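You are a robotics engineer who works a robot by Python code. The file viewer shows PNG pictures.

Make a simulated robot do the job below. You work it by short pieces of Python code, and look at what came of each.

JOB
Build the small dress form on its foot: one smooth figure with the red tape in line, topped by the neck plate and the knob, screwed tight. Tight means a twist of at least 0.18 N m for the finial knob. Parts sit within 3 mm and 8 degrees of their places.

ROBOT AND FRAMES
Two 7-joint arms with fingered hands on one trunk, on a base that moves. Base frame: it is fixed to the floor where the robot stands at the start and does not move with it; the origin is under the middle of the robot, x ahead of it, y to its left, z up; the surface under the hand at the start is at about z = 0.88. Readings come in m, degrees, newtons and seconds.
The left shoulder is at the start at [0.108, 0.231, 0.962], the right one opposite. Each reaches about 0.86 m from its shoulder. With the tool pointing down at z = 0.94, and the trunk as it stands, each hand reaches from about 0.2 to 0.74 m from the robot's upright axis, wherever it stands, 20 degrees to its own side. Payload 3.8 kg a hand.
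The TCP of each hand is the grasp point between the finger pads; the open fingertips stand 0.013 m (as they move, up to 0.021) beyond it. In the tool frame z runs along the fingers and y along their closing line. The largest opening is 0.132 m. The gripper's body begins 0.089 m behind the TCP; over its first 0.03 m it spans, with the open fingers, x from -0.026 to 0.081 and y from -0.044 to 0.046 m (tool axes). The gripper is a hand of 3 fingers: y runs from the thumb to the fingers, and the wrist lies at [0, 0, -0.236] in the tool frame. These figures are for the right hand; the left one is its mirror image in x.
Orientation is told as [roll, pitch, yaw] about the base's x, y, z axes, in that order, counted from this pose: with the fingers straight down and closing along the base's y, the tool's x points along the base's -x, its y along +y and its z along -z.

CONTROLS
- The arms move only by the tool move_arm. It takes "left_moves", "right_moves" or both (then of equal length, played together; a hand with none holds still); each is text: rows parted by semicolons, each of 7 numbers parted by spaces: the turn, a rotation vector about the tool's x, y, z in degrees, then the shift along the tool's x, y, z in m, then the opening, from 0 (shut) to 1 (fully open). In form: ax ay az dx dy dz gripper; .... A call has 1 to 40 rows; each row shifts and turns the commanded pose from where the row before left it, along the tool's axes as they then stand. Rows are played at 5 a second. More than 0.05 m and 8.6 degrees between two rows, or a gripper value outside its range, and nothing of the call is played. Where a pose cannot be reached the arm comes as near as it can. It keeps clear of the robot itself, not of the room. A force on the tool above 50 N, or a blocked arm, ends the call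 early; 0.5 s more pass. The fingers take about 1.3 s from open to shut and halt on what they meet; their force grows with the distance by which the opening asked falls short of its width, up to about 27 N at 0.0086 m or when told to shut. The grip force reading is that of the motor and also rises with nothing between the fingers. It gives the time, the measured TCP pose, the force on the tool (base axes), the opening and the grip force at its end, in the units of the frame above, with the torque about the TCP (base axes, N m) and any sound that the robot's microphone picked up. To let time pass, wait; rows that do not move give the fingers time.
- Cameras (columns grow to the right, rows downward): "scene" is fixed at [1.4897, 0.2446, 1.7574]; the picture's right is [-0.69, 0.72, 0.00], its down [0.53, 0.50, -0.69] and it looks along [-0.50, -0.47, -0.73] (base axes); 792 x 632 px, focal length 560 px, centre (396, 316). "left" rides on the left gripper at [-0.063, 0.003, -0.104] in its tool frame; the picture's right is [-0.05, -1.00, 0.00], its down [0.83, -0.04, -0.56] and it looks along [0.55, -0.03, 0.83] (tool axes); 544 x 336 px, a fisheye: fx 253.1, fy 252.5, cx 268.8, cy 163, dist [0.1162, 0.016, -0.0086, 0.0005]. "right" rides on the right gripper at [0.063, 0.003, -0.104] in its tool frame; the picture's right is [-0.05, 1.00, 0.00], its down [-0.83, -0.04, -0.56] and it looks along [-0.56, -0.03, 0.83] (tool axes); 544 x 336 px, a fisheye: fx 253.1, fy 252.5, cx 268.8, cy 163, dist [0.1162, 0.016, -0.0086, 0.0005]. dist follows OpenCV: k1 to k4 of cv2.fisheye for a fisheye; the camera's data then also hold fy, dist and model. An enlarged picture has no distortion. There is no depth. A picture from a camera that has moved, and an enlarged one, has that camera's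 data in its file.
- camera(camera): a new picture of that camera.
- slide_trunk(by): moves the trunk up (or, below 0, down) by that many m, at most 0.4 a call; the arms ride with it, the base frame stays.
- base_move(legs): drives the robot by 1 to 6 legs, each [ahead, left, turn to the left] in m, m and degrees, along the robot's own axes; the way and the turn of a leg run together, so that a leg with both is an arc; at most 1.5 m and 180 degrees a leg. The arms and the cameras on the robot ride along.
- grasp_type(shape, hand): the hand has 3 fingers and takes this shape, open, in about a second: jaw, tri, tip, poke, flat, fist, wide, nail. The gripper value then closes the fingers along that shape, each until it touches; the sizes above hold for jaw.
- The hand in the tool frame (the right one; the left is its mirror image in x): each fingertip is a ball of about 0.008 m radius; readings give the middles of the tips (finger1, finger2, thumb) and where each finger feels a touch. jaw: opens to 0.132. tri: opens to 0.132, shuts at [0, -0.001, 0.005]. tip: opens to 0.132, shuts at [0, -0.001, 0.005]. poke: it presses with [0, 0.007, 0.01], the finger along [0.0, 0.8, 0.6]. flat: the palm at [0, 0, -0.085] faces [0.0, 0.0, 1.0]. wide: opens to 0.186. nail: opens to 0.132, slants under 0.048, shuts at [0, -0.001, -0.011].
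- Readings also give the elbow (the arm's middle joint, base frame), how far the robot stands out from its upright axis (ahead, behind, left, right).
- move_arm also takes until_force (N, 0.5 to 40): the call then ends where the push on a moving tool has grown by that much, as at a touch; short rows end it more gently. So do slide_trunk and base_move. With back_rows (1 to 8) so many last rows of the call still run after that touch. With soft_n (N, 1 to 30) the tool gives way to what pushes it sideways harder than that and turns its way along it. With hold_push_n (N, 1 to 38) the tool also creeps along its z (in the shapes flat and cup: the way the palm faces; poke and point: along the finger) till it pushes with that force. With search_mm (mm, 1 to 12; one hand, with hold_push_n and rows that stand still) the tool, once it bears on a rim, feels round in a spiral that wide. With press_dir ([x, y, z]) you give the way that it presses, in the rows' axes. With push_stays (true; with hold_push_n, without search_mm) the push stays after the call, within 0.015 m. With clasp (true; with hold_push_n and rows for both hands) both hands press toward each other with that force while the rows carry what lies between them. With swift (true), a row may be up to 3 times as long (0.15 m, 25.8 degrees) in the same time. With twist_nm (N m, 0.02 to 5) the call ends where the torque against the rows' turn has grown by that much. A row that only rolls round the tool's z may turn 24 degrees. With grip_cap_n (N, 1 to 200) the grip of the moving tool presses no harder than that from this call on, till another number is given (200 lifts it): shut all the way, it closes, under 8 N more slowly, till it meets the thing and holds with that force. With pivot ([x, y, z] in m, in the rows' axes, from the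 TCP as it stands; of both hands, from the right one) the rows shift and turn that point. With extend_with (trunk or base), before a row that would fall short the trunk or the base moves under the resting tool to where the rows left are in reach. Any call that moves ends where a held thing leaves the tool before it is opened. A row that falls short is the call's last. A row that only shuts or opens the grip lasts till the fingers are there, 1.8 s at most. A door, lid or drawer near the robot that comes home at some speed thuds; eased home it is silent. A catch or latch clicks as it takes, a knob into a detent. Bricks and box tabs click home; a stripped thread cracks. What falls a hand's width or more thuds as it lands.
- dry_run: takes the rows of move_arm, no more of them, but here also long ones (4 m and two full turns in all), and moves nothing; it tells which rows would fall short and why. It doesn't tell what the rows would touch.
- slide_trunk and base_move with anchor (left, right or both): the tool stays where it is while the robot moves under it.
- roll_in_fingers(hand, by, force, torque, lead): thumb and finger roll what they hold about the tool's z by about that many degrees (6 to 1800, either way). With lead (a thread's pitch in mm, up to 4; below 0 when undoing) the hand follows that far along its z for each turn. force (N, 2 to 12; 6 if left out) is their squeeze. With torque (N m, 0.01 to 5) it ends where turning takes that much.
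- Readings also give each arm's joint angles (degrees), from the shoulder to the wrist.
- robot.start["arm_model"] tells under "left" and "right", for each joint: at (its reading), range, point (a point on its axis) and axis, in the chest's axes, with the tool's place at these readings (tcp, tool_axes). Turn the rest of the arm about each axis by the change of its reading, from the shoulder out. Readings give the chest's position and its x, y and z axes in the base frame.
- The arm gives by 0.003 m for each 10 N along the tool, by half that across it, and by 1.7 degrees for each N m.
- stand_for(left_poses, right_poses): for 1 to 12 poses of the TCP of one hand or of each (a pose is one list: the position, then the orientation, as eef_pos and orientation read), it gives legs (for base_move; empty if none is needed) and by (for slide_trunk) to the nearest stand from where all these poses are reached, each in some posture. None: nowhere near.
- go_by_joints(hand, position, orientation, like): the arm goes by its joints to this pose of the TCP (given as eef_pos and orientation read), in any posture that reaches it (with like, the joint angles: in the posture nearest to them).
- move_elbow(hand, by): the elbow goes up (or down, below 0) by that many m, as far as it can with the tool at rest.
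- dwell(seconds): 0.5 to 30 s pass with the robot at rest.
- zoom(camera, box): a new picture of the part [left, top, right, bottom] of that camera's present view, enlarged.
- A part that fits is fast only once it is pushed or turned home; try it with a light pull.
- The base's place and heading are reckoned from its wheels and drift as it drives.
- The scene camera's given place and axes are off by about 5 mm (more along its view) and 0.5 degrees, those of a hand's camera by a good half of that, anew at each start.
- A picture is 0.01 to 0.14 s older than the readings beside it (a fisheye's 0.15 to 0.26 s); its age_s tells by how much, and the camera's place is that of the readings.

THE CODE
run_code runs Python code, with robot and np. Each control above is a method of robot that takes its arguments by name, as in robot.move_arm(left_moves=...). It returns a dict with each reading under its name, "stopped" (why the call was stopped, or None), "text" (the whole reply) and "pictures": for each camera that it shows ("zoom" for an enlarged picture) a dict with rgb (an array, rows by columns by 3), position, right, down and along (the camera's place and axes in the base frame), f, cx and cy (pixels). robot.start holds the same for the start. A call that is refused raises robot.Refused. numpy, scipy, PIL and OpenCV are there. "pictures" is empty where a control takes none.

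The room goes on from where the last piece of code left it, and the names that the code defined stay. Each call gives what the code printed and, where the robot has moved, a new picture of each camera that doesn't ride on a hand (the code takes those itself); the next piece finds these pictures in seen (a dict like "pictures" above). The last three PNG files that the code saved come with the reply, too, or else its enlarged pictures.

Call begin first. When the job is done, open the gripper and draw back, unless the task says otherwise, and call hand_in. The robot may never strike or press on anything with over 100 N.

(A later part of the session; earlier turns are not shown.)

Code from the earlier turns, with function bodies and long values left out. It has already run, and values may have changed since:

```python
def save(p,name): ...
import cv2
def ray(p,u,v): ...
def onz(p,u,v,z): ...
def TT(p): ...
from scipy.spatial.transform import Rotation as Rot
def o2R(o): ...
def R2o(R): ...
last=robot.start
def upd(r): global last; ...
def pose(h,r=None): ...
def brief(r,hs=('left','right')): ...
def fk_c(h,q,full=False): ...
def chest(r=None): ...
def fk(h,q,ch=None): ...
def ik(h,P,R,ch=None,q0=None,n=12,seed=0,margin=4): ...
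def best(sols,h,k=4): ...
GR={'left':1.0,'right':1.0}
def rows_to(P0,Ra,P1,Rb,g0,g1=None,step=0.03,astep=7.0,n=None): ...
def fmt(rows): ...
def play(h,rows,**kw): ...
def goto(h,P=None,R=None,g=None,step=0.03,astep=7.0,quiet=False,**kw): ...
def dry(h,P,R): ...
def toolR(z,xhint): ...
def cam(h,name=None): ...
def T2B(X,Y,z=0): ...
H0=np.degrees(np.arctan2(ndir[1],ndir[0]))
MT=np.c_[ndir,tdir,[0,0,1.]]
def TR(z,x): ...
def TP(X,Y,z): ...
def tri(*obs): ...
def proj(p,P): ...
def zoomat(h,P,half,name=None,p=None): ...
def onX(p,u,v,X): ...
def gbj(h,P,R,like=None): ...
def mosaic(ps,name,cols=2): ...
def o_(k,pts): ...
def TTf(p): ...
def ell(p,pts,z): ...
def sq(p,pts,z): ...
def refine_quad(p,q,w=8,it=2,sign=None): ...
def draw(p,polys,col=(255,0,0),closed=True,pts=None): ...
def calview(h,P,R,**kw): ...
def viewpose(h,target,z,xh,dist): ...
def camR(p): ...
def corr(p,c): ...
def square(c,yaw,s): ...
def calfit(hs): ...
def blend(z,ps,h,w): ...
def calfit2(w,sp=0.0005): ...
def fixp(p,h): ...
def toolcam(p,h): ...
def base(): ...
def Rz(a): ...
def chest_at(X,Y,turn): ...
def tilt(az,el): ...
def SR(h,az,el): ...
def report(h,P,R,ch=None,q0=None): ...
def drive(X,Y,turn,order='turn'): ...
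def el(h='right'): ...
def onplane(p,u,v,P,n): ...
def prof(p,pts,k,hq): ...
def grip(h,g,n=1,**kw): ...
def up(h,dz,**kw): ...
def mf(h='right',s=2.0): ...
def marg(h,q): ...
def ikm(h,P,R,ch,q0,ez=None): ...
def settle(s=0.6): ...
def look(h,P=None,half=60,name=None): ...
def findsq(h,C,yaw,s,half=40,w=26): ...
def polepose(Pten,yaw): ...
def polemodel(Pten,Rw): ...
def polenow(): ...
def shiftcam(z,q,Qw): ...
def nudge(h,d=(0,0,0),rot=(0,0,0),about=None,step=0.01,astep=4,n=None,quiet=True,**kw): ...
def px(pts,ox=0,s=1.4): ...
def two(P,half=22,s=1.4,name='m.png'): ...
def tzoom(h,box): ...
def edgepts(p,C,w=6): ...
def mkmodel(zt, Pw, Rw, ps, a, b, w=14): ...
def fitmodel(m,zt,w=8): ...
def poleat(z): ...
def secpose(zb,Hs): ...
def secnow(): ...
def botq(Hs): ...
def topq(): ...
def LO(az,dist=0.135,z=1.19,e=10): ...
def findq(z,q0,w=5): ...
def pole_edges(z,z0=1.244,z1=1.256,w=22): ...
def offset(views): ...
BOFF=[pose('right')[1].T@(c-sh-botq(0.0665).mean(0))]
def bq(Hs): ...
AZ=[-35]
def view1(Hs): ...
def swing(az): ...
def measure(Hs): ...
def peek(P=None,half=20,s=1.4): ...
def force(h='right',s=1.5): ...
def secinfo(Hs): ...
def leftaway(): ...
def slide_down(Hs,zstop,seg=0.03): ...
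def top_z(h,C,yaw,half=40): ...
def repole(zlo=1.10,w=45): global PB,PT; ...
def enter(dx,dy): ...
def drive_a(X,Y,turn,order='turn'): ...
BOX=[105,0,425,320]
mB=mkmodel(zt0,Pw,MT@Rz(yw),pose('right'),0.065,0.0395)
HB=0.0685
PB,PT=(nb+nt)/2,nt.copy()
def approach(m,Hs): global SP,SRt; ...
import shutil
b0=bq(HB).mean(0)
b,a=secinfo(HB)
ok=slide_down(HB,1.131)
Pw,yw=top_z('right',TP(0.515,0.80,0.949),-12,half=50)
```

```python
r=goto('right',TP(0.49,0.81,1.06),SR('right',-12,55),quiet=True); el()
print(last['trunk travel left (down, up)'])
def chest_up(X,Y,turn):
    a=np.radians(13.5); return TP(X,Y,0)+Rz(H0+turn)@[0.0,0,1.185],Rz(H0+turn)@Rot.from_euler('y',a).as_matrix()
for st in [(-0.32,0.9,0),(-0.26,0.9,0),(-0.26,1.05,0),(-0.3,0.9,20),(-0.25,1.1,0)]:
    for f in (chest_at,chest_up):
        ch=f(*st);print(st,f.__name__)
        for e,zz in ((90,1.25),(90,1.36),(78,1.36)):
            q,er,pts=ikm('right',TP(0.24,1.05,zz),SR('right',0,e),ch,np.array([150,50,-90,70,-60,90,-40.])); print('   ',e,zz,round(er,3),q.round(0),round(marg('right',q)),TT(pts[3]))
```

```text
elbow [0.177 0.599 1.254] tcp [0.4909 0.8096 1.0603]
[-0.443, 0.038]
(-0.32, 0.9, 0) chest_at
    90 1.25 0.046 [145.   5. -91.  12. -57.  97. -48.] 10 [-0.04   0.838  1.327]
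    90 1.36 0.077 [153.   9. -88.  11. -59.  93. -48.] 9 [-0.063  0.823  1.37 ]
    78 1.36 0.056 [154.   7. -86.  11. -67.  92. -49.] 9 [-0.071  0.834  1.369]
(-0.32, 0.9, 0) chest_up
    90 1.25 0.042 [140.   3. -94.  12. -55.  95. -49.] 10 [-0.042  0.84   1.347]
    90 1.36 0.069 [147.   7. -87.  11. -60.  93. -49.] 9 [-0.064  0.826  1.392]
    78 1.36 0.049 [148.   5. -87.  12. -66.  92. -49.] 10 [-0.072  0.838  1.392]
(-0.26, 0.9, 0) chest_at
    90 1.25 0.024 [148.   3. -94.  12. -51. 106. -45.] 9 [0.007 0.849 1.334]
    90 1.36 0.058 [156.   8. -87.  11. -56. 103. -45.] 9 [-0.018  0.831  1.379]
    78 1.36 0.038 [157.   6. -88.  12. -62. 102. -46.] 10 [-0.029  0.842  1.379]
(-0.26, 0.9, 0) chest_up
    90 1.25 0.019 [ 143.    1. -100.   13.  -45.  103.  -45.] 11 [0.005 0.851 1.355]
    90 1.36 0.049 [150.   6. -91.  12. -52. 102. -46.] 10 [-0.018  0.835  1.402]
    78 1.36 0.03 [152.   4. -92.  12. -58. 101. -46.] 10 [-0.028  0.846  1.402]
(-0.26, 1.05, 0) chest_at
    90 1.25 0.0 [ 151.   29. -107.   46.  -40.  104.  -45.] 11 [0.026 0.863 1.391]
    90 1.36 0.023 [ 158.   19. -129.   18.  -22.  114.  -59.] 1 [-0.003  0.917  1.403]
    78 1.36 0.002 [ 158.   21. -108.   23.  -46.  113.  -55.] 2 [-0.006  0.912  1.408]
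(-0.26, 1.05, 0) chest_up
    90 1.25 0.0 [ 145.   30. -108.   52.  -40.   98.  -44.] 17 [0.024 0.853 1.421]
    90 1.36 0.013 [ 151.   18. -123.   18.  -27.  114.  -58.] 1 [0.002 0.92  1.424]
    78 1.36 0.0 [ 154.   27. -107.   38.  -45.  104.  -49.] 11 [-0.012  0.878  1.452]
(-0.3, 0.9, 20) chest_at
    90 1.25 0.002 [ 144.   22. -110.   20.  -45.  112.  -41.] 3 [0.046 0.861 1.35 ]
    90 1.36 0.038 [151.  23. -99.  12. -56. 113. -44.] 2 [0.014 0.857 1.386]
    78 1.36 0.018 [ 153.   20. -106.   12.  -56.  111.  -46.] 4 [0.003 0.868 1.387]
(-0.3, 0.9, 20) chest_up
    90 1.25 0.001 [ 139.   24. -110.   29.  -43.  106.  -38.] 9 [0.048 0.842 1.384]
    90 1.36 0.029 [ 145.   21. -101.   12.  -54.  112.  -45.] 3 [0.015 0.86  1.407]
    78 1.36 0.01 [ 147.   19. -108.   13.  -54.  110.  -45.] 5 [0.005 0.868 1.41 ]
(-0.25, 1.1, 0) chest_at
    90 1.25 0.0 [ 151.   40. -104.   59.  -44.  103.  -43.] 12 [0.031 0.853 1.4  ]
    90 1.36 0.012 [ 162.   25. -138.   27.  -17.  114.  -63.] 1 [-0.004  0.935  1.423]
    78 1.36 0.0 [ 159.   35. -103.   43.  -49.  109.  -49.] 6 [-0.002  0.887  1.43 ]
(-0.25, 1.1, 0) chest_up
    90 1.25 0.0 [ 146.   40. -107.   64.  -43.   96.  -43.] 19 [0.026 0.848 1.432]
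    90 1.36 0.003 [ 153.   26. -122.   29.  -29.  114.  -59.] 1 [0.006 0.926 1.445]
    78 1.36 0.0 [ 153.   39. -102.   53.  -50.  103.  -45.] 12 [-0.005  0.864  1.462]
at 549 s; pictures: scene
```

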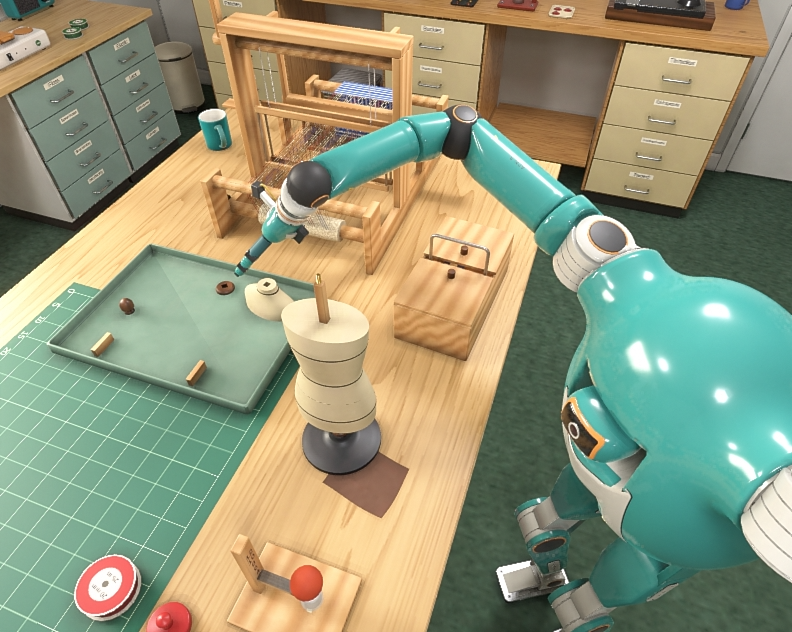

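```python
for st in [(-0.25,1.15,0),(-0.25,1.25,0),(-0.27,1.1,20),(-0.27,1.15,20),(-0.3,1.1,30),(-0.28,1.05,35),(-0.28,1.15,35)]:
    ch=chest_up(*st);print(st)
    for e,zz in ((90,1.26),(90,1.31),(90,1.355),(76,1.355)):
        q,er,pts=ikm('right',TP(0.24,1.05,zz),SR('right',0,e),ch,np.array([150,50,-90,70,-60,90,-40.])); print('   ',e,zz,round(er,3),q.round(0),round(marg('right',q)),TT(pts[3]))
    for az in (-25,-70):
        q,er,pts=ikm('left',*LO(az,dist=0.15),ch,np.array([80,100,-60,110,-15,40,30.])); print('    L',az,round(er,3),q.round(0),round(marg('left',q)))
```

```text
(-0.25, 1.15, 0)
    90 1.26 0.0 [ 146.   47. -107.   67.  -45.   98.  -45.] 17 [0.017 0.86  1.434]
    90 1.31 0.0 [ 149.   43. -108.   56.  -43.  105.  -50.] 10 [0.011 0.885 1.445]
    90 1.355 0.0 [ 151.   37. -110.   40.  -41.  114.  -56.] 1 [0.01  0.921 1.449]
    76 1.355 0.0 [152.  48. -98.  64. -55. 102. -44.] 13 [-0.009  0.858  1.458]
    L -25 0.049 [ 101.   31.  -47.  143. -135.  114.  171.] 1
    L -70 0.0 [ 55.  67. -22. 128. -83.  34.  83.] 16
(-0.25, 1.25, 0)
    90 1.26 0.0 [ 145.   60. -108.   73.  -50.  100.  -52.] 15 [-0.003  0.89   1.424]
    90 1.31 0.0 [ 149.   56. -109.   62.  -48.  107.  -57.] 8 [-0.005  0.915  1.439]
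    90 1.355 0.0 [ 151.   50. -112.   49.  -46.  114.  -63.] 1 [-0.004  0.947  1.451]
    76 1.355 0.0 [151.  61. -98.  70. -59. 104. -51.] 11 [-0.027  0.888  1.444]
    L -25 0.0 [145.  23. -92. 136.  40. -96.  43.] 8
    L -70 0.0 [ 126.   69. -107.  128.  -50.  -15.   68.] 16
(-0.27, 1.1, 20)
    90 1.26 0.0 [ 146.   67. -106.   81.  -51.  101.  -29.] 14 [0.079 0.81  1.42 ]
    90 1.31 0.0 [ 150.   63. -107.   71.  -49.  107.  -33.] 8 [0.068 0.83  1.438]
    90 1.355 0.0 [ 153.   58. -109.   59.  -48.  114.  -38.] 1 [0.059 0.856 1.452]
    76 1.355 0.0 [153.  65. -98.  76. -61. 108. -29.] 7 [0.056 0.817 1.446]
    L -25 0.009 [  70.    8.  -39.  143.   11. -100.  -48.] 1
    L -70 0.0 [ 84.  56. -54. 104. -42.  33.  40.] 40
(-0.27, 1.15, 20)
    90 1.26 0.0 [ 146.   74. -104.   85.  -54.  104.  -31.] 11 [0.071 0.819 1.407]
    90 1.31 0.0 [ 150.   70. -106.   75.  -52.  110.  -35.] 5 [0.063 0.84  1.427]
    90 1.355 0.0 [ 156.   64. -113.   64.  -48.  114.  -41.] 1 [0.049 0.866 1.451]
    76 1.355 0.0 [152.  72. -95.  80. -63. 111. -31.] 4 [0.054 0.828 1.431]
    L -25 0.0 [132.  32. -89. 140.  21. -81.  28.] 4
    L -70 0.0 [ 87.  51. -57. 106. -51.  27.  50.] 38
(-0.3, 1.1, 30)
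    90 1.26 0.0 [ 145.   79. -105.   84.  -57.  106.  -27.] 9 [0.092 0.809 1.397]
    90 1.31 0.0 [ 150.   74. -107.   74.  -55.  112.  -30.] 3 [0.082 0.83  1.419]
    90 1.355 0.001 [ 159.   67. -120.   63.  -49.  114.  -38.] 1 [0.059 0.856 1.451]
    76 1.355 0.0 [152.  75. -97.  79. -66. 113. -26.] 2 [0.074 0.821 1.425]
    L -25 0.0 [ 82.  19. -51. 133.  17. -78. -33.] 11
    L -70 0.0 [ 99.  41. -70.  85. -18.  37.  19.] 59
(-0.28, 1.05, 35)
    90 1.26 0.0 [ 145.   80. -101.   89.  -56.  107.  -17.] 8 [0.135 0.789 1.395]
    90 1.31 0.0 [ 150.   76. -102.   79.  -54.  113.  -20.] 2 [0.125 0.806 1.415]
    90 1.355 0.0 [ 160.   69. -117.   69.  -48.  114.  -28.] 1 [0.097 0.827 1.451]
    76 1.355 0.0 [154.  75. -98.  83. -64. 114. -18.] 1 [0.112 0.804 1.429]
    L -25 0.0 [ 78.  24. -47. 137.  24. -72. -37.] 7
    L -70 0.0 [ 99.  41. -70.  81. -15.  45.  15.] 63
(-0.28, 1.15, 35)
    90 1.26 0.0 [ 147.   95. -100.   96.  -60.  114.  -22.] 1 [0.117 0.813 1.361]
    90 1.31 0.001 [ 169.   88. -124.   86.  -54.  114.  -29.] 1 [0.092 0.829 1.408]
    90 1.355 0.025 [ 169.   89. -117.   82.  -55.  114.  -28.] 1 [0.09  0.825 1.408]
    76 1.355 0.012 [ 169.   91. -110.   92.  -65.  114.  -24.] 1 [0.089 0.815 1.401]
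    L -25 0.0 [102.  16. -65. 130.  16. -76. -10.] 14
    L -70 0.0 [102.  33. -70.  87. -23.  32.  23.] 56
at 549 s; pictures: none, as the robot has not moved
```

```python
Rg=SR('right',yw,75); c=TTf(Pw)
r=goto('right',TP(c[0],c[1],0.985)-Rg[:,2]*0.005,Rg,g=0.48,quiet=True); el()
Pw,yw=top_z('right',Pw,yw,half=40)
c=TTf(Pw); Rg=SR('right',yw,75); Pg=TP(c[0],c[1],0.9475-0.0075)-Rg[:,2]*0.005
r=goto('right',Pg,Rg,step=0.006,until_force=3); settle(); el()
Pw,yw=top_z('right',Pw,yw,half=40)
look('right',name='r.png'); z=zoomat('scene',TP(0.51,0.785,0.95),50,'z.png')
```

```text
elbow [0.207 0.648 1.232] tcp [0.5169 0.8002 0.9903]
top [0.5161 0.7997] 0.9468 -11.2
t 553.9 stopped None
  right [1.0745, -0.5425, 0.9445] [-0.1, 15.1, 103.0] F [-0.1, 0.4, 0.8] T [0.0, 0.0, 0.0] w 0.063 gf 0.1 q [99.1, 80.8, -92.0, 66.0, -85.2, 70.7, -35.9]
  elbow [0.212 0.646 1.217] tcp [0.5147 0.8012 0.9445]
top [0.5162 0.8013] 0.9476 -11.2
at 555 s; pictures: scene, r.png, z.png
```

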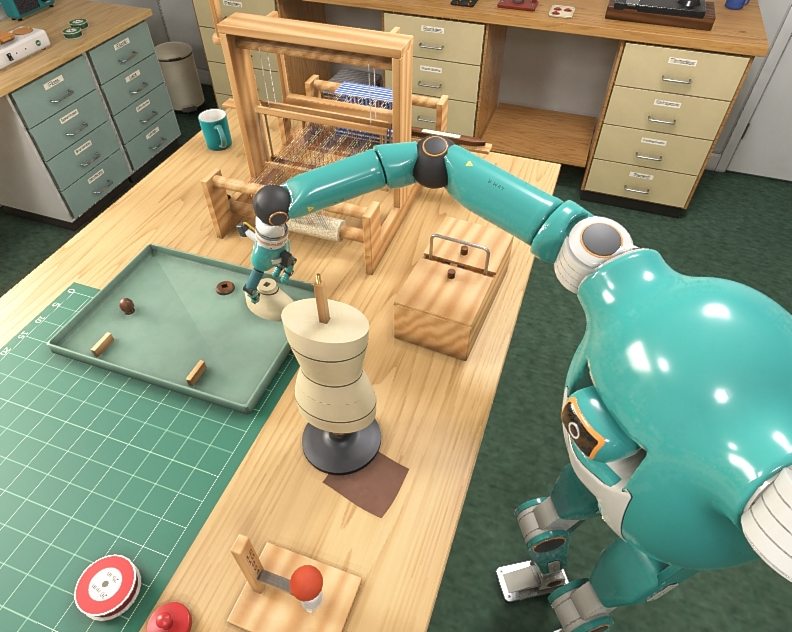

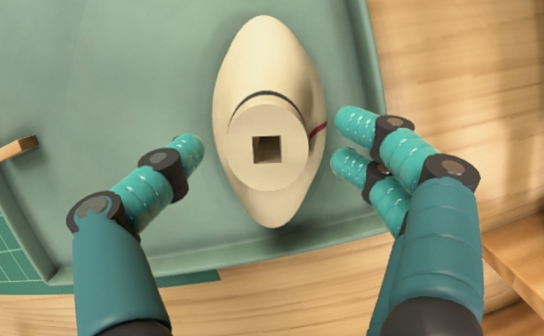

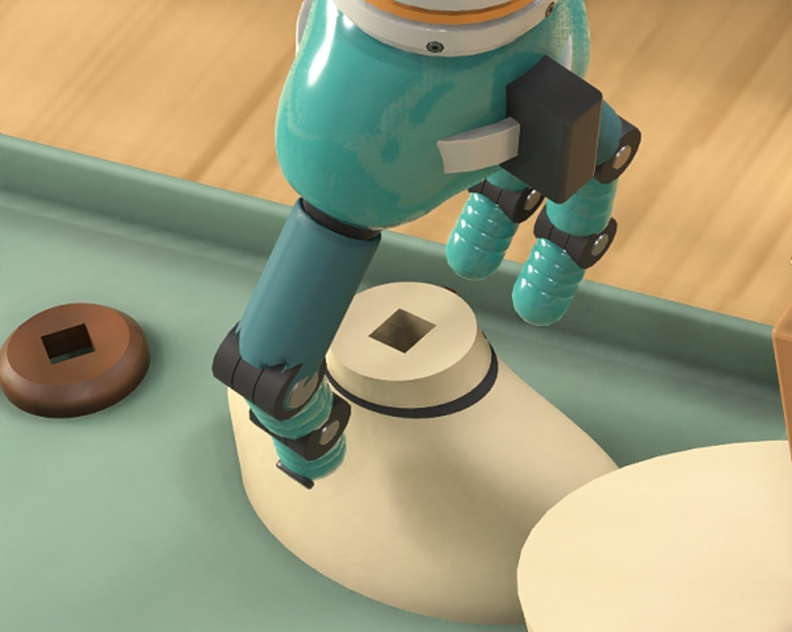

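```python
BOX=[208,85,328,205]
zt0=toolcam(tzoom('right',BOX),'right'); mD=mkmodel(zt0,Pw,MT@Rz(yw),pose('right'),0.0203,0.0193,w=8); _,_,i0=fitmodel(mD,zt0); HD=Pw[2]-0.8835
a=look('right')
r=grip('right',0.0,grip_cap_n=12)
r=up('right',0.025,step=0.006)
SP,SRt,i1=fitmodel(mD,toolcam(tzoom('right',BOX),'right'),w=14); mosaic([i0,i1],'m.png'); print(force().round(2),last.get('right_touch'),HD)
mosaic([a,look('right')],'r.png')
```

```text
hole side [0.013 0.013 0.013 0.013] dyaw -0.09
shift mm [ 0. -0.  0.] rot [ 0.01 -0.03  0.05] med res 0.03
t 557.2 stopped None
  right [1.0744, -0.5425, 0.9447] [-0.1, 15.1, 103.1] F [-0.5, -0.3, -0.4] T [0.01, 0.0, 0.0] w 0.0335 gf 11.9 q [99.1, 80.8, -92.0, 66.0, -85.2, 70.7, -35.9]
  tips [[0.0125, 0.0243, 0.0044], [-0.0115, 0.0253, 0.0042], [-0.0002, -0.0253, 0.0033]] {'right_touch': [[0.0093, 0.0187, 0.0062], [-0.011, 0.0193, 0.0065], [0.0004, -0.0198, 0.0045]]}
t 558.5 stopped None
  right [1.0731, -0.5418, 0.9693] [-0.2, 15.1, 103.1] F [-0.7, 0.1, -0.1] T [-0.02, -0.01, 0.01] w 0.0332 gf 12.2 q [101.3, 81.4, -91.0, 65.6, -85.3, 73.8, -36.7]
shift mm [-0.3 -1.2  0.2] rot [ 0.44 -0.73 -0.  ] med res 0.24
[-0.14  0.27 -0.48] [[0.0101, 0.0183, 0.0055], [-0.0107, 0.0184, 0.0057], [-0.0001, -0.0193, 0.0042]] 0.06412511336206783
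at 561 s; pictures: scene, m.png, r.png
```

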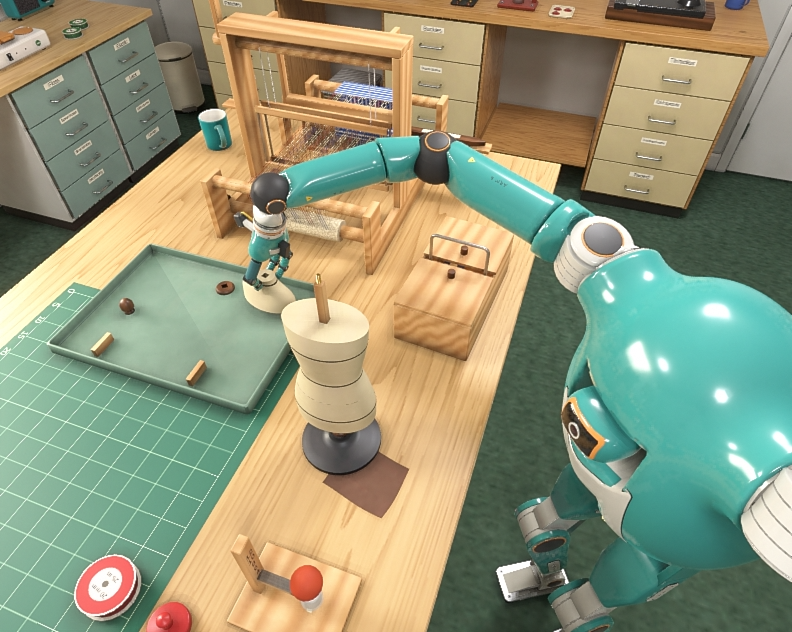

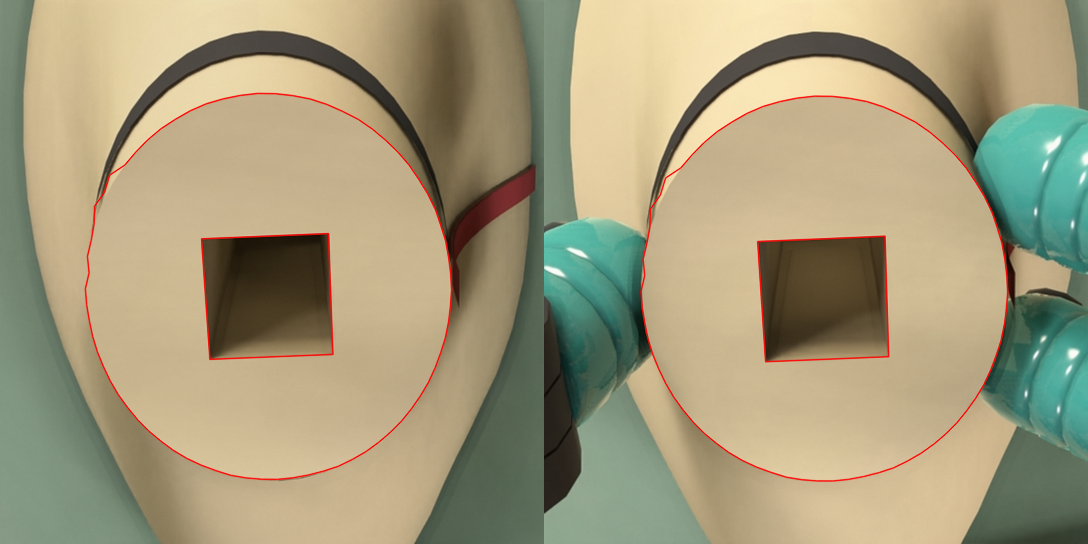

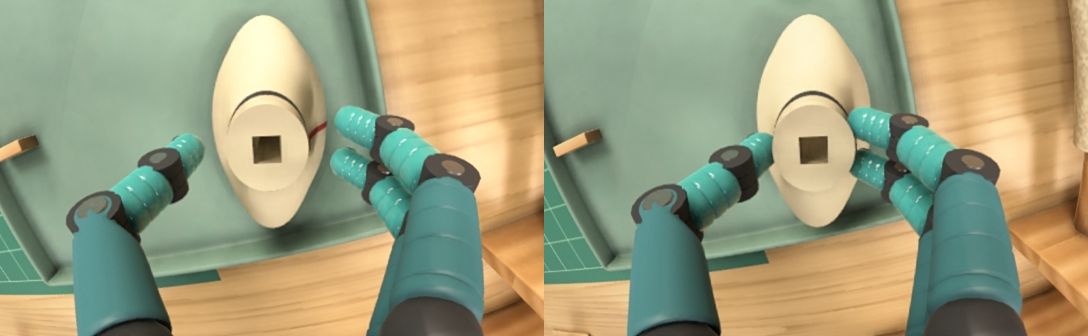

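```python
r=up('right',0.1,quiet=True)
r=goto('right',TP(0.33,0.83,1.15),SR('right',0,75),quiet=True); el()
r=drive_a(-0.255,1.15,0); el('left')
r=upd(robot.slide_trunk(by=0.038)); brief(r); print(r['chest position'],r['trunk travel left (down, up)'])
print(dry('right',TP(0.25,0.92,1.365),SR('right',0,75)))
print(dry('left',*LO(-85,dist=0.22)))
```

```text
elbow [0.151 0.574 1.283] tcp [0.333  0.8298 1.1495]
base [-0.259  1.147  0.   ] 0.4 None
t 574.1 stopped None
  right [1.0256, -0.3657, 1.1496] [0.3, 14.9, 114.5] F [-0.2, 0.2, -0.3] T [-0.01, 0.01, -0.02] w 0.0333 gf 12.4 q [121.9, 74.0, -81.4, 76.0, -79.0, 92.8, -60.3]
  elbow [0.015 0.707 1.289] tcp [0.3335 0.8298 1.1496]
  elbow [-0.17   1.691  1.25 ] tcp [0.1892 1.5879 1.2183]
t 575.2 stopped None
  left [1.6555, 0.0786, 1.2672] [-6.1, 79.9, 39.4] F [0.8, -0.3, 2.9] T [0.1, -0.09, -0.06] w 0.132 gf 0.1 q [72.8, 102.7, -64.1, 66.9, 3.9, 86.4, 4.8]
  right [1.0258, -0.3686, 1.1999] [0.2, 15.8, 114.7] F [-0.5, -0.7, 5.3] T [0.14, 0.04, 0.0] w 0.0333 gf 11.8 q [104.8, 64.5, -63.6, 66.0, -89.2, 99.8, -64.3]
[1.0646, 0.3155, 1.1813] [-0.481, 0.001]
every row is in reach
right fingertips at the last pose, as now bent (base frame): [[1.056, -0.274, 1.352], [1.046, -0.253, 1.346], [1.096, -0.242, 1.35]]
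every row is in reach
left fingertips at the last pose, as now bent (base frame): [[1.339, -0.015, 1.17], [1.336, -0.017, 1.194], [1.411, -0.146, 1.18]]
at 575 s; pictures: scene
```

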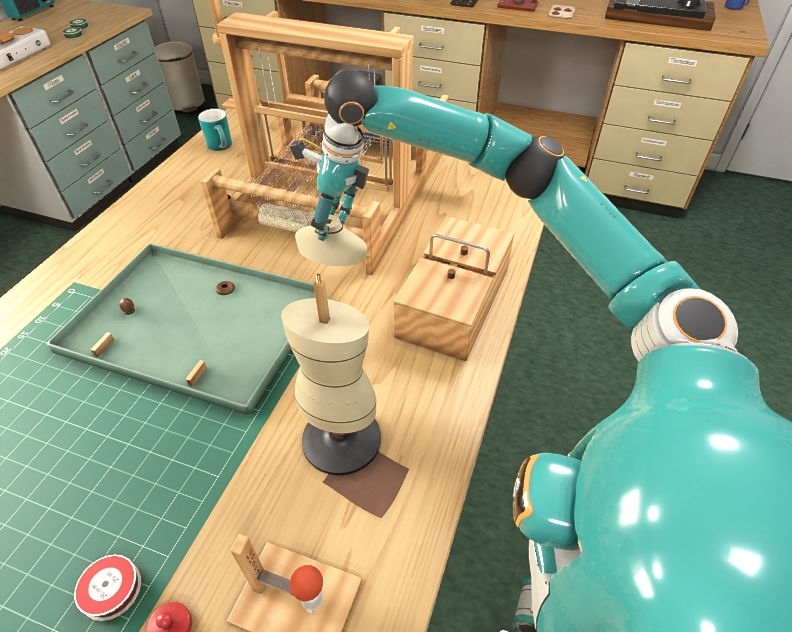

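```python
settle()
r=goto('right',TP(0.25,0.92,1.365),SR('right',0,75),step=0.02); el()
r=goto('left',*LO(-85,dist=0.22),quiet=True); el('left'); AZ[0]=-85
for az in (-60,-108): print(az,dry('left',*LO(az))[:150])
AZS=(-60,-106)
def other(): return AZS[0] if abs(AZ[0]-AZS[0])>abs(AZ[0]-AZS[1]) else AZS[1]
def measure(Hs):
    v1=view1(Hs); swing(other()); v2=view1(Hs); V=[v1,v2]
    mosaic([draw(z,[q],pts=e[0]) for z,q,e in V],'m.png'); return offset(V)
def peek(P=None,half=20,s=1.4):
    P=poleat(1.262) if P is None else P
    z1=look('left',P,half); a0=AZ[0]; swing(other()); z2=look('left',P,half); print('views',a0,AZ[0])
    mosaic([cv2.resize(cv2.convertScaleAbs(draw(z,[]),alpha=1.5),None,fx=s,fy=s,interpolation=cv2.INTER_CUBIC) for z in (z1,z2)],'m.png'); return z1,z2
def repole2(w=80):
    A=[];b=[];ims=[]
    for k in range(2):
        if k: swing(other())
        z=look('left',poleat(1.25),40); e,zm=pole_edges(z,w=w); ims.append(draw(z,[],pts=e))
        o,d=ray(z,*e.mean(0)); n=np.cross(d,PT-PB); n/=np.linalg.norm(n); A.append(n[:2]); b.append(n@(o-poleat(zm)))
    sh=np.r_[np.linalg.solve(np.array(A),np.array(b)),0]; mosaic(ims,'m.png'); print('shift',(MT.T@sh).round(4),TTf(PT+sh).round(4)); return sh
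goto('left',*LO(-85),quiet=True); swing(-106); sh=repole2(); brief(last,('left',))
```

```text
t 578.6 stopped None
  right [1.0723, -0.253, 1.3643] [-0.1, 14.8, 114.7] F [-0.2, -0.5, -0.5] T [0.0, -0.04, 0.01] w 0.0332 gf 12.2 q [135.6, 57.4, -84.6, 57.0, -70.0, 110.1, -58.1]
  elbow [-0.021  0.796  1.423] tcp [0.2502 0.9189 1.3643]
  elbow [-0.057  1.656  1.226] tcp [0.2201 1.2714 1.1913]
-60 every row is in reach
left fingertips at the last pose, as now bent (base frame): [[1.206, -0.04, 1.177], [1.203, -0.043, 1.2], [1.326, -0.127, 1.188]
-108 every row is in reach
left fingertips at the last pose, as now bent (base frame): [[1.312, -0.102, 1.176], [1.308, -0.102, 1.2], [1.328, -0.25, 1.188]
shift [ 0.0017 -0.0033  0.    ] [0.2418 1.0475 1.2612]
t 588.6 stopped None
  left [1.2665, -0.0797, 1.1895] [-0.5, 79.8, 53.7] F [-0.1, 1.2, 0.0] T [0.02, -0.04, -0.04] w 0.132 gf 0.1 q [106.2, 80.6, -93.3, 134.5, -11.9, -12.6, 26.0]
at 589 s; pictures: scene, m.png
```

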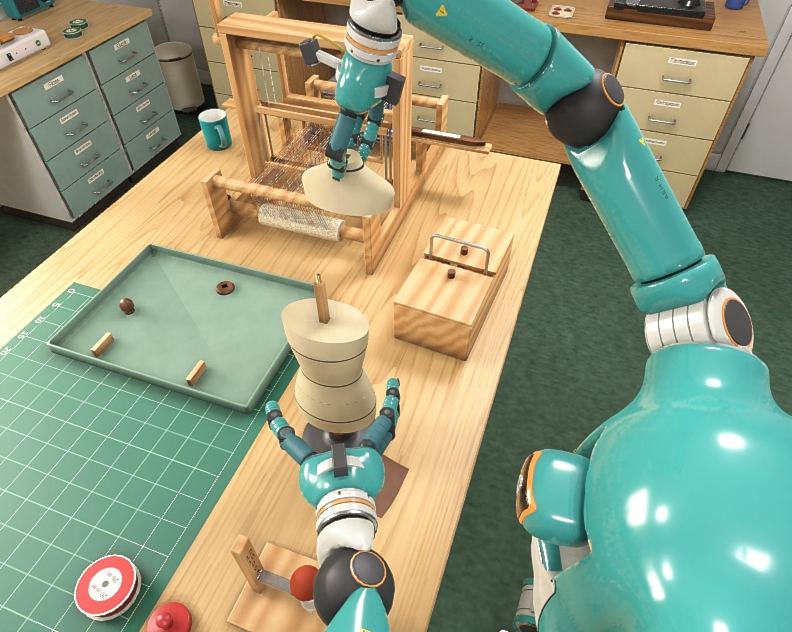

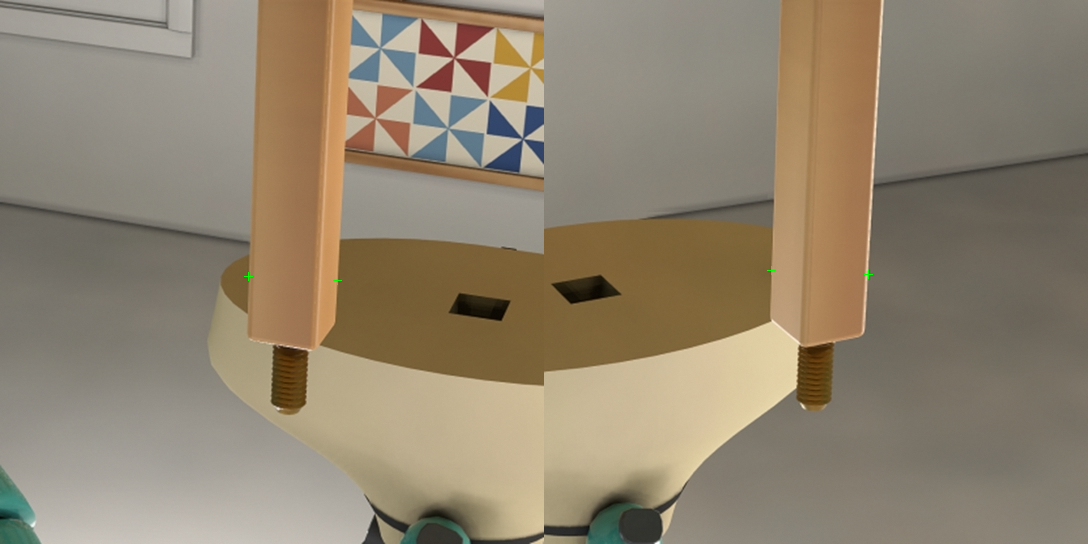

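```python
PB=PB+sh; PT=PT+sh; HD=0.064
SP,SRt,i1=fitmodel(mD,toolcam(tzoom('right',BOX),'right'),w=14)
P,R=secpose(1.297,HD); print(TT(P),dry('right',P,R)[:200])
r=goto('right',P,R,step=0.015); settle()
P,R=secpose(1.287,HD); goto('right',P,R,step=0.003,quiet=True); el()
BOFF[0]=np.zeros(3)
off,c,yw,sh=measure(HD); BOFF[0]=pose('right')[1].T@(c-sh-botq(HD).mean(0)); print(BOFF[0].round(4),secinfo(HD))
shutil.copy('m.png','m0.png')
if np.hypot(*off[:2])<0.005 and abs(c[2]-1.287)<0.004:
    nudge('right',[-off[0]*0.8,-off[1]*0.8,-0.005],n=3)
    r=nudge('right',[0,0,1.2655-(c[2]-0.005)],step=0.002,until_force=2,quiet=False)
    z1,z2=peek(); el()
```

```text
shift mm [ 0.1 -0.7  0.3] rot [ 0.29  0.17 -0.28] med res 0.19
[0.24  1.047 1.358] every row is in reach
right fingertips at the last pose, as now bent (base frame): [[1.169, -0.213, 1.355], [1.159, -0.192, 1.349], [1.209, -0.181, 1.353]]
t 590.8 stopped None
  right [1.1863, -0.1909, 1.3562] [-0.1, 15.5, 115.4] F [-0.4, 0.1, -1.0] T [0.01, 0.0, 0.0] w 0.0337 gf 12.6 q [137.4, 44.8, -83.6, 57.2, -66.8, 106.4, -45.7]
  elbow [-0.006  0.859  1.43 ] tcp [0.2392 1.0468 1.3476]
hole z 1.2883 off mm [ 0.86 -1.24] yaw 1.5 side 0.0127 pole shift mm [-0.7  1.1  0. ]
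[ 0.0015  0.0006 -0.0017] (array([0.24269744, 1.04619427, 1.28830491]), array([0.08622151, 0.36819701, 1.27577541]))
  stopped: None F [ 0.5  0.1 -0.1] tcp [0.2383 1.0456 1.3236] None
views -106 -60
  elbow [0.    0.846 1.423] tcp [0.2383 1.0457 1.3238]
at 605 s; pictures: scene, m0.png, m.png
```

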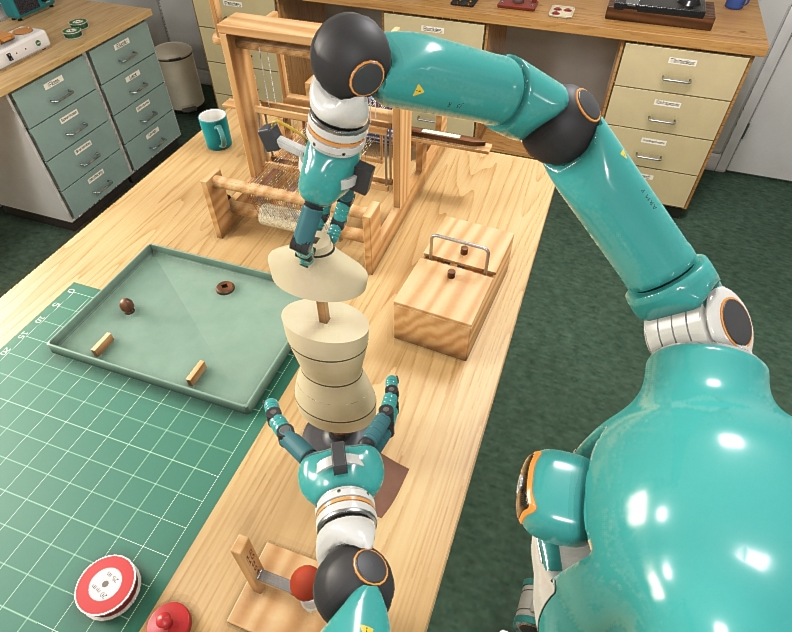

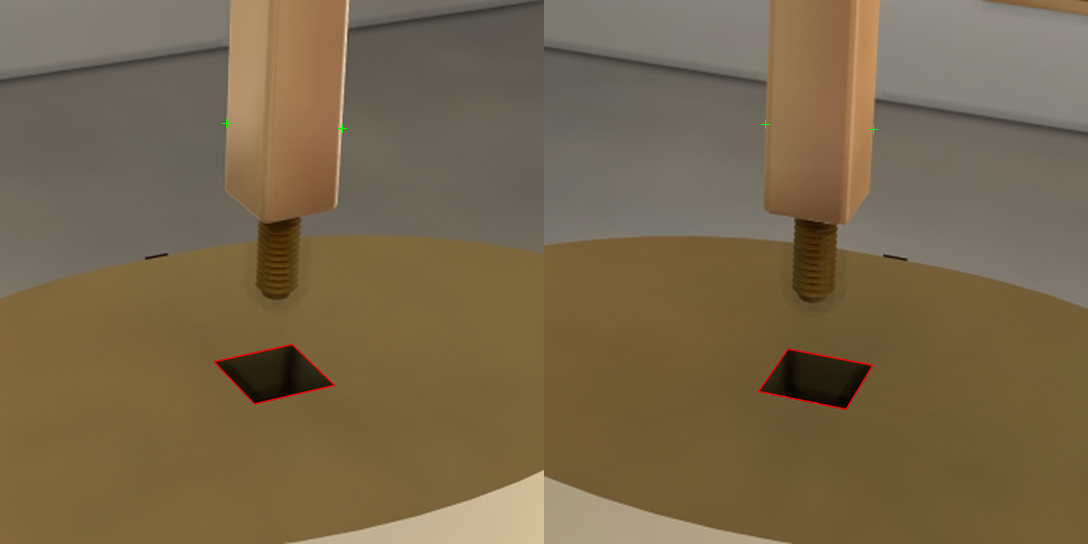

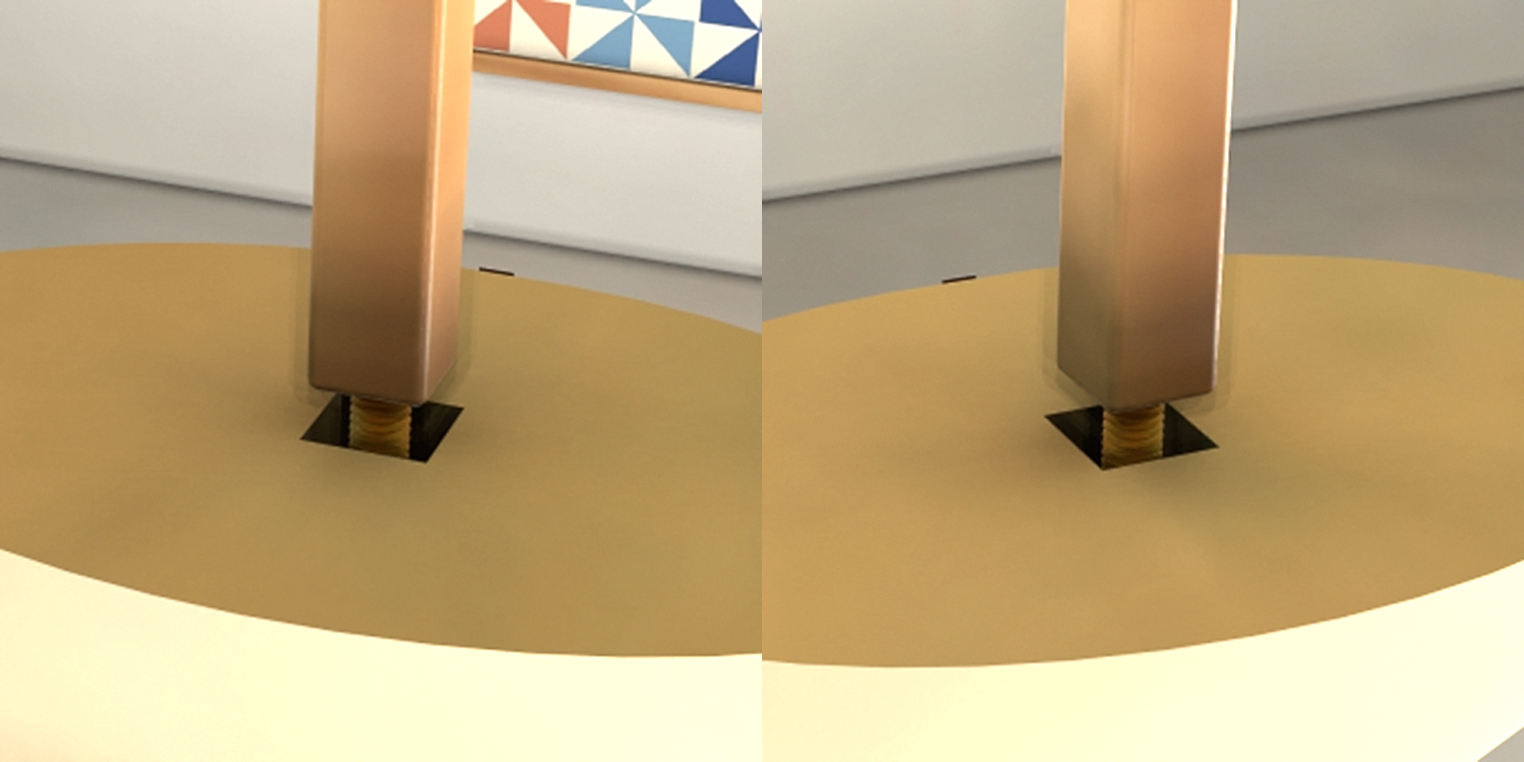

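```python
enter(0,0.0002)
b,a=secinfo(HD); print(b.round(4),a.round(2))
if b[2]<1.256:
    leftaway()
    ok=slide_down(HD,1.199,seg=0.02)
    if ok:
        r=nudge('right',[0,0,-0.016],step=0.001,until_force=3,quiet=False); print(force().round(2),secinfo(HD))
    z=zoomat('scene',TP(0.235,1.04,1.19),80,'z.png'); look('right',poleat(1.255),60,'r.png')
```

```text
stopped: None F [-0.4  0.2 -0.4] tcp [0.2393 1.0476 1.3135] None
[ 0.05  0.12 -0.33]
[0.2421 1.0476 1.2547] [0.09 0.37 1.28]
[0.2422 1.046  1.2346] [0.09 0.37 1.28] [-0.14  0.25 -0.33] [133.2, 50.5, -85.3, 72.9, -66.2, 98.4, -39.0]
[0.2436 1.0467 1.2128] [0.09 0.37 1.28] [-0.59  0.19 -0.35] [131.4, 51.6, -85.5, 76.8, -66.9, 96.0, -37.1]
[0.2421 1.0468 1.1992] [0.09 0.37 1.28] [-0.7   0.52 -0.24] [130.3, 52.4, -85.6, 79.3, -67.5, 94.5, -35.9]
  stopped: stopped in row 14 (right hand): the force on the tool changed by as much as was asked; the commanded pose now lies on the row's line, as far along as the tool got F [ 0.2 -0.2  0.3] tcp [0.2383 1.0482 1.2495] None
[0.09 0.24 0.59] (array([0.2410606 , 1.04804649, 1.19080522]), array([-0.01021264,  0.36551302,  1.24944494]))
at 626 s; pictures: scene, m.png, z.png, r.png
```

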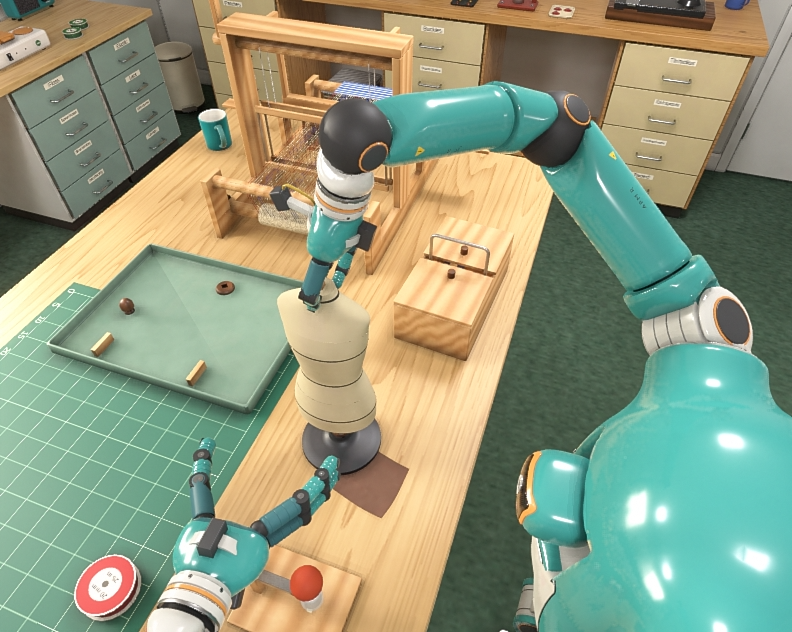

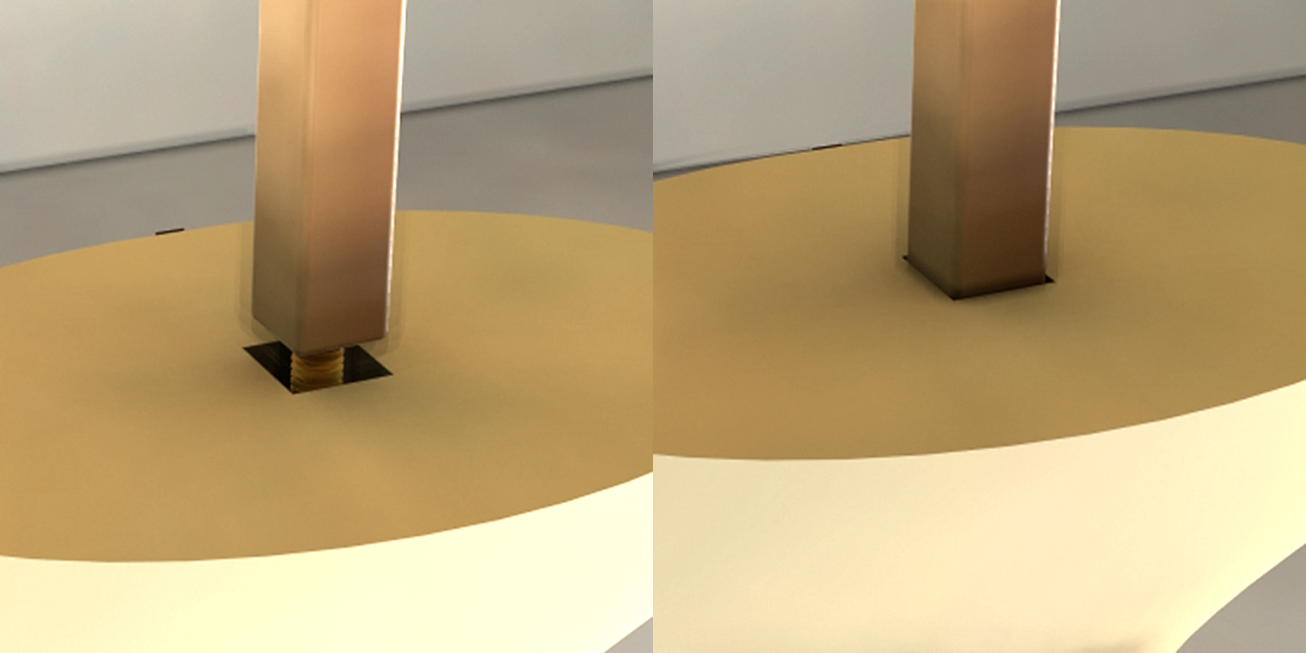

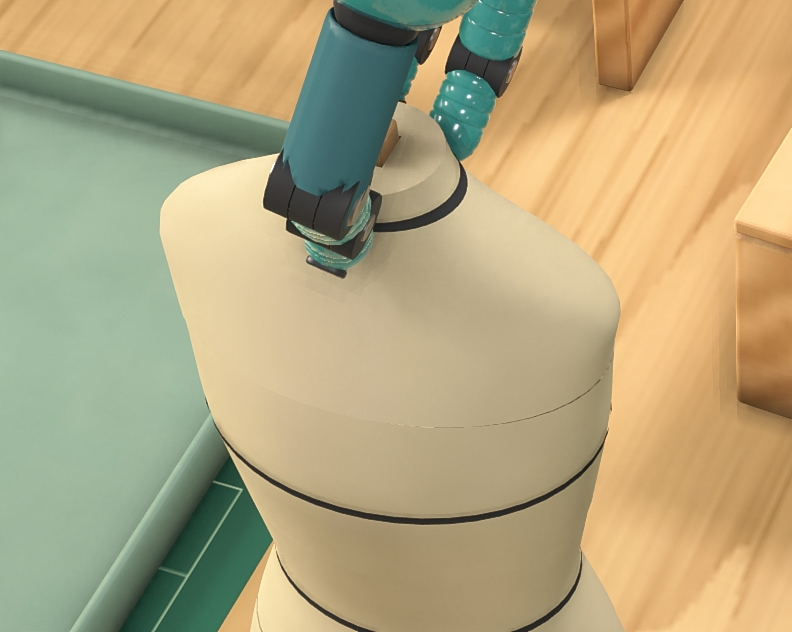

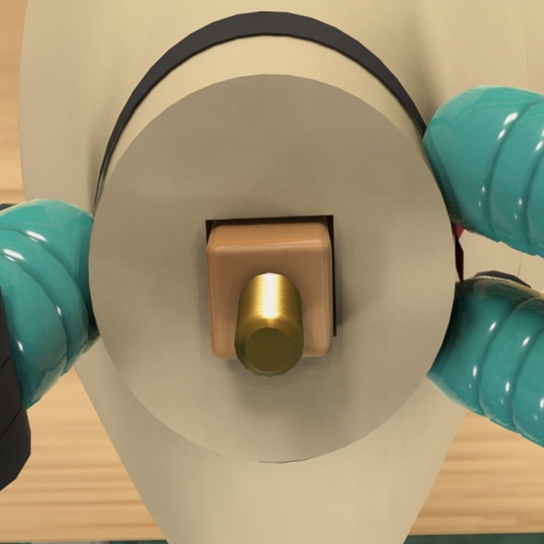

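```python
r=grip('right',0.5)
r=up('right',0.07,step=0.012,quiet=True)
r=goto('right',TP(0.27,0.9,1.32),SR('right',0,70),quiet=True)
r=goto('right',TP(0.4,0.83,1.16),SR('right',0,60),quiet=True); el()
r=goto('left',*LO(-80,dist=0.36,z=1.24),quiet=True); el('left')
b,hd=base(); c,Rc=chest(); CH=(Rz(-hd)@(c-b),Rz(-hd)@Rc); print(CH[0],np.degrees(np.arcsin(-CH[1][2,0])))
for st in [(-0.215,0.8,70),(-0.215,0.85,75),(-0.215,0.85,82),(-0.225,0.85,80)]:
    ch=chest_at(*st);print(st)
    for P,e in (((0.641,0.783,0.896),90),((0.641,0.783,0.896),86),((0.80,0.915,0.91),35),((0.80,0.915,0.91),45)):
        q=report('right',TP(*P),SR('right',0,e),ch,q0=[80,100,-110,40,-50,70,-60])
```

```text
t 627.0 stopped None
  right [1.1851, -0.1889, 1.2493] [0.1, 15.0, 116.0] F [0.4, -0.6, -0.5] T [-0.01, 0.04, 0.04] w 0.0649 gf 0.0 q [129.6, 52.9, -85.6, 81.2, -67.9, 93.4, -34.8]
  tips [[0.0114, 0.0405, 0.005], [-0.0118, 0.0407, 0.0046], [-0.0002, -0.0422, 0.0033]] {}
  elbow [0.005 0.726 1.319] tcp [0.4005 0.8299 1.1606]
  elbow [-0.156  1.694  1.253] tcp [0.1798 1.4034 1.2396]
[-0.01700609  0.00157885  1.1818    ] 7.585179987885102
(-0.215, 0.8, 70)
 err 0.001 1.1 [  56.   82. -102.   11.  -34.   79.  -83.] sh [0.016 0.738 1.186] el [0.338 0.761 1.158] wr [0.635 0.783 1.132]
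 err 0.0 0.0 [  64.   91. -110.   32.  -36.   67.  -76.] sh [0.016 0.74  1.188] el [0.339 0.732 1.206] wr [0.624 0.783 1.132]
 err 0.004 2.4 [  59.   67. -100.   11.  -84.   22.  -37.] sh [0.016 0.739 1.186] el [0.319 0.827 1.11 ] wr [0.598 0.907 1.04 ]
 err 0.011 7.2 [  60.   69. -101.   11.  -67.   26.  -53.] sh [0.016 0.739 1.186] el [0.322 0.822 1.12 ] wr [0.605 0.899 1.059]
(-0.215, 0.85, 75)
 err 0.0 0.0 [  39.   91. -104.   16.  -16.   78.  -90.] sh [0.021 0.804 1.182] el [0.344 0.789 1.169] wr [0.641 0.783 1.132]
 err 0.0 0.0 [  55.  100. -120.   37.  -17.   62.  -87.] sh [0.021 0.808 1.185] el [0.341 0.776 1.225] wr [0.624 0.783 1.132]
 err 0.0 0.0 [  59.   84. -121.   33.  -84.   15.  -18.] sh [0.021 0.81  1.186] el [0.342 0.849 1.168] wr [0.606 0.915 1.045]
 err 0.003 2.1 [  50.   77. -100.   11.  -49.   30.  -65.] sh [0.021 0.807 1.184] el [0.335 0.862 1.126] wr [0.625 0.912 1.072]
(-0.215, 0.85, 82)
 err 0.0 0.0 [  24.   96. -114.   23.    9.   74.  -96.] sh [0.025 0.828 1.18 ] el [0.348 0.809 1.187] wr [0.641 0.783 1.132]
 err 0.0 0.0 [  43.  103. -130.   39.    6.   61.  -97.] sh [0.025 0.834 1.183] el [0.344 0.814 1.231] wr [0.624 0.783 1.132]
 err 0.0 0.0 [  53.   91. -128.   40.  -85.    8.   -6.] sh [0.024 0.837 1.185] el [0.346 0.873 1.186] wr [0.606 0.915 1.045]
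 err 0.0 0.0 [  38.   85. -103.   15.  -31.   29.  -70.] sh [0.025 0.833 1.182] el [0.343 0.873 1.138] wr [0.633 0.915 1.077]
(-0.225, 0.85, 80)
 err 0.001 1.4 [  22.   91. -101.   11.   -2.   79.  -93.] sh [0.014 0.819 1.18 ] el [0.336 0.801 1.155] wr [0.634 0.783 1.132]
 err 0.0 0.0 [  38.   99. -120.   31.    2.   66.  -94.] sh [0.014 0.824 1.182] el [0.336 0.804 1.208] wr [0.624 0.783 1.132]
 err 0.0 0.0 [  50.   86. -123.   29.  -58.   11.  -35.] sh [0.014 0.828 1.184] el [0.334 0.869 1.16 ] wr [0.606 0.915 1.045]
 err 0.004 3.0 [  40.   81. -101.   11.  -35.   27.  -70.] sh [0.014 0.825 1.182] el [0.329 0.87  1.123] wr [0.62  0.911 1.069]
at 634 s; pictures: scene
```

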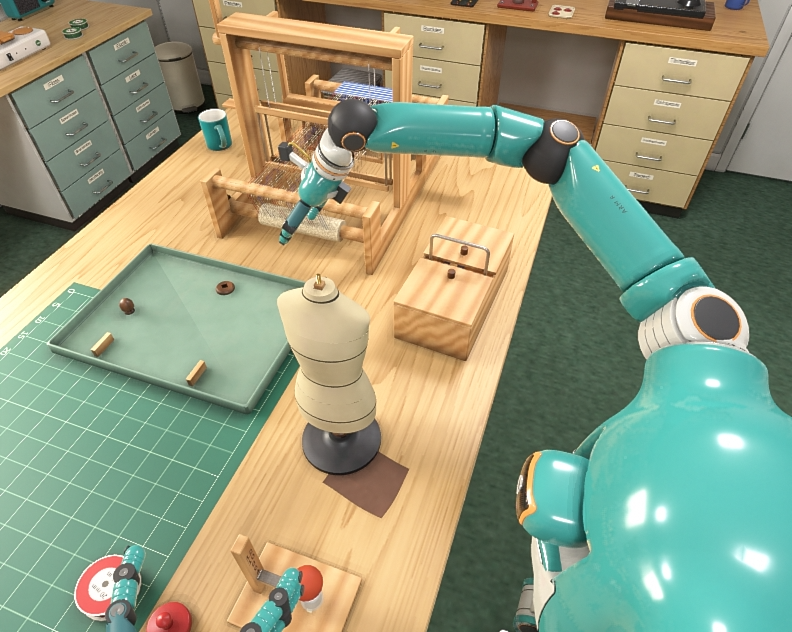

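```python
r=drive_a(-0.265,0.87,45,order='move')
r=goto('right',TP(0.58,0.82,1.1),SR('right',0,65),quiet=True); el()
r=drive_a(-0.245,0.85,80); print(r['stands out'],r['chest position'])
z=robot.zoom(camera='scene',box=[440,200,792,500])['pictures']['zoom']; save(z,'z.png')
```

```text
base [-0.267  0.875  0.   ] 44.5 None
t 646.1 stopped None
  right [1.0458, -0.4293, 1.1614] [-0.5, 30.5, 113.4] F [-0.3, 0.4, 0.3] T [-0.05, -0.02, 0.0] w 0.0655 gf 0.1 q [120.3, 104.1, -96.1, 109.2, -96.8, 88.1, -17.7]
  elbow [0.165 0.549 1.314] tcp [0.3998 0.8219 1.1614]
  elbow [0.226 0.665 1.291] tcp [0.5805 0.8197 1.0995]
base [-0.246  0.85   0.   ] 79.5 None
t 654.4 stopped None
  right [1.1219, -0.592, 1.099] [0.2, 25.0, 114.8] F [0.9, -0.9, 0.0] T [-0.02, 0.03, 0.02] w 0.0655 gf 0.0 q [101.9, 140.3, -96.8, 84.0, -95.8, 78.9, -46.4]
  elbow [0.246 0.643 1.268] tcp [0.5794 0.8239 1.099 ]
[0.53, 0.28, 0.611, 0.846] [0.7893, 0.1661, 1.1826]
at 654 s; pictures: scene, z.png
```

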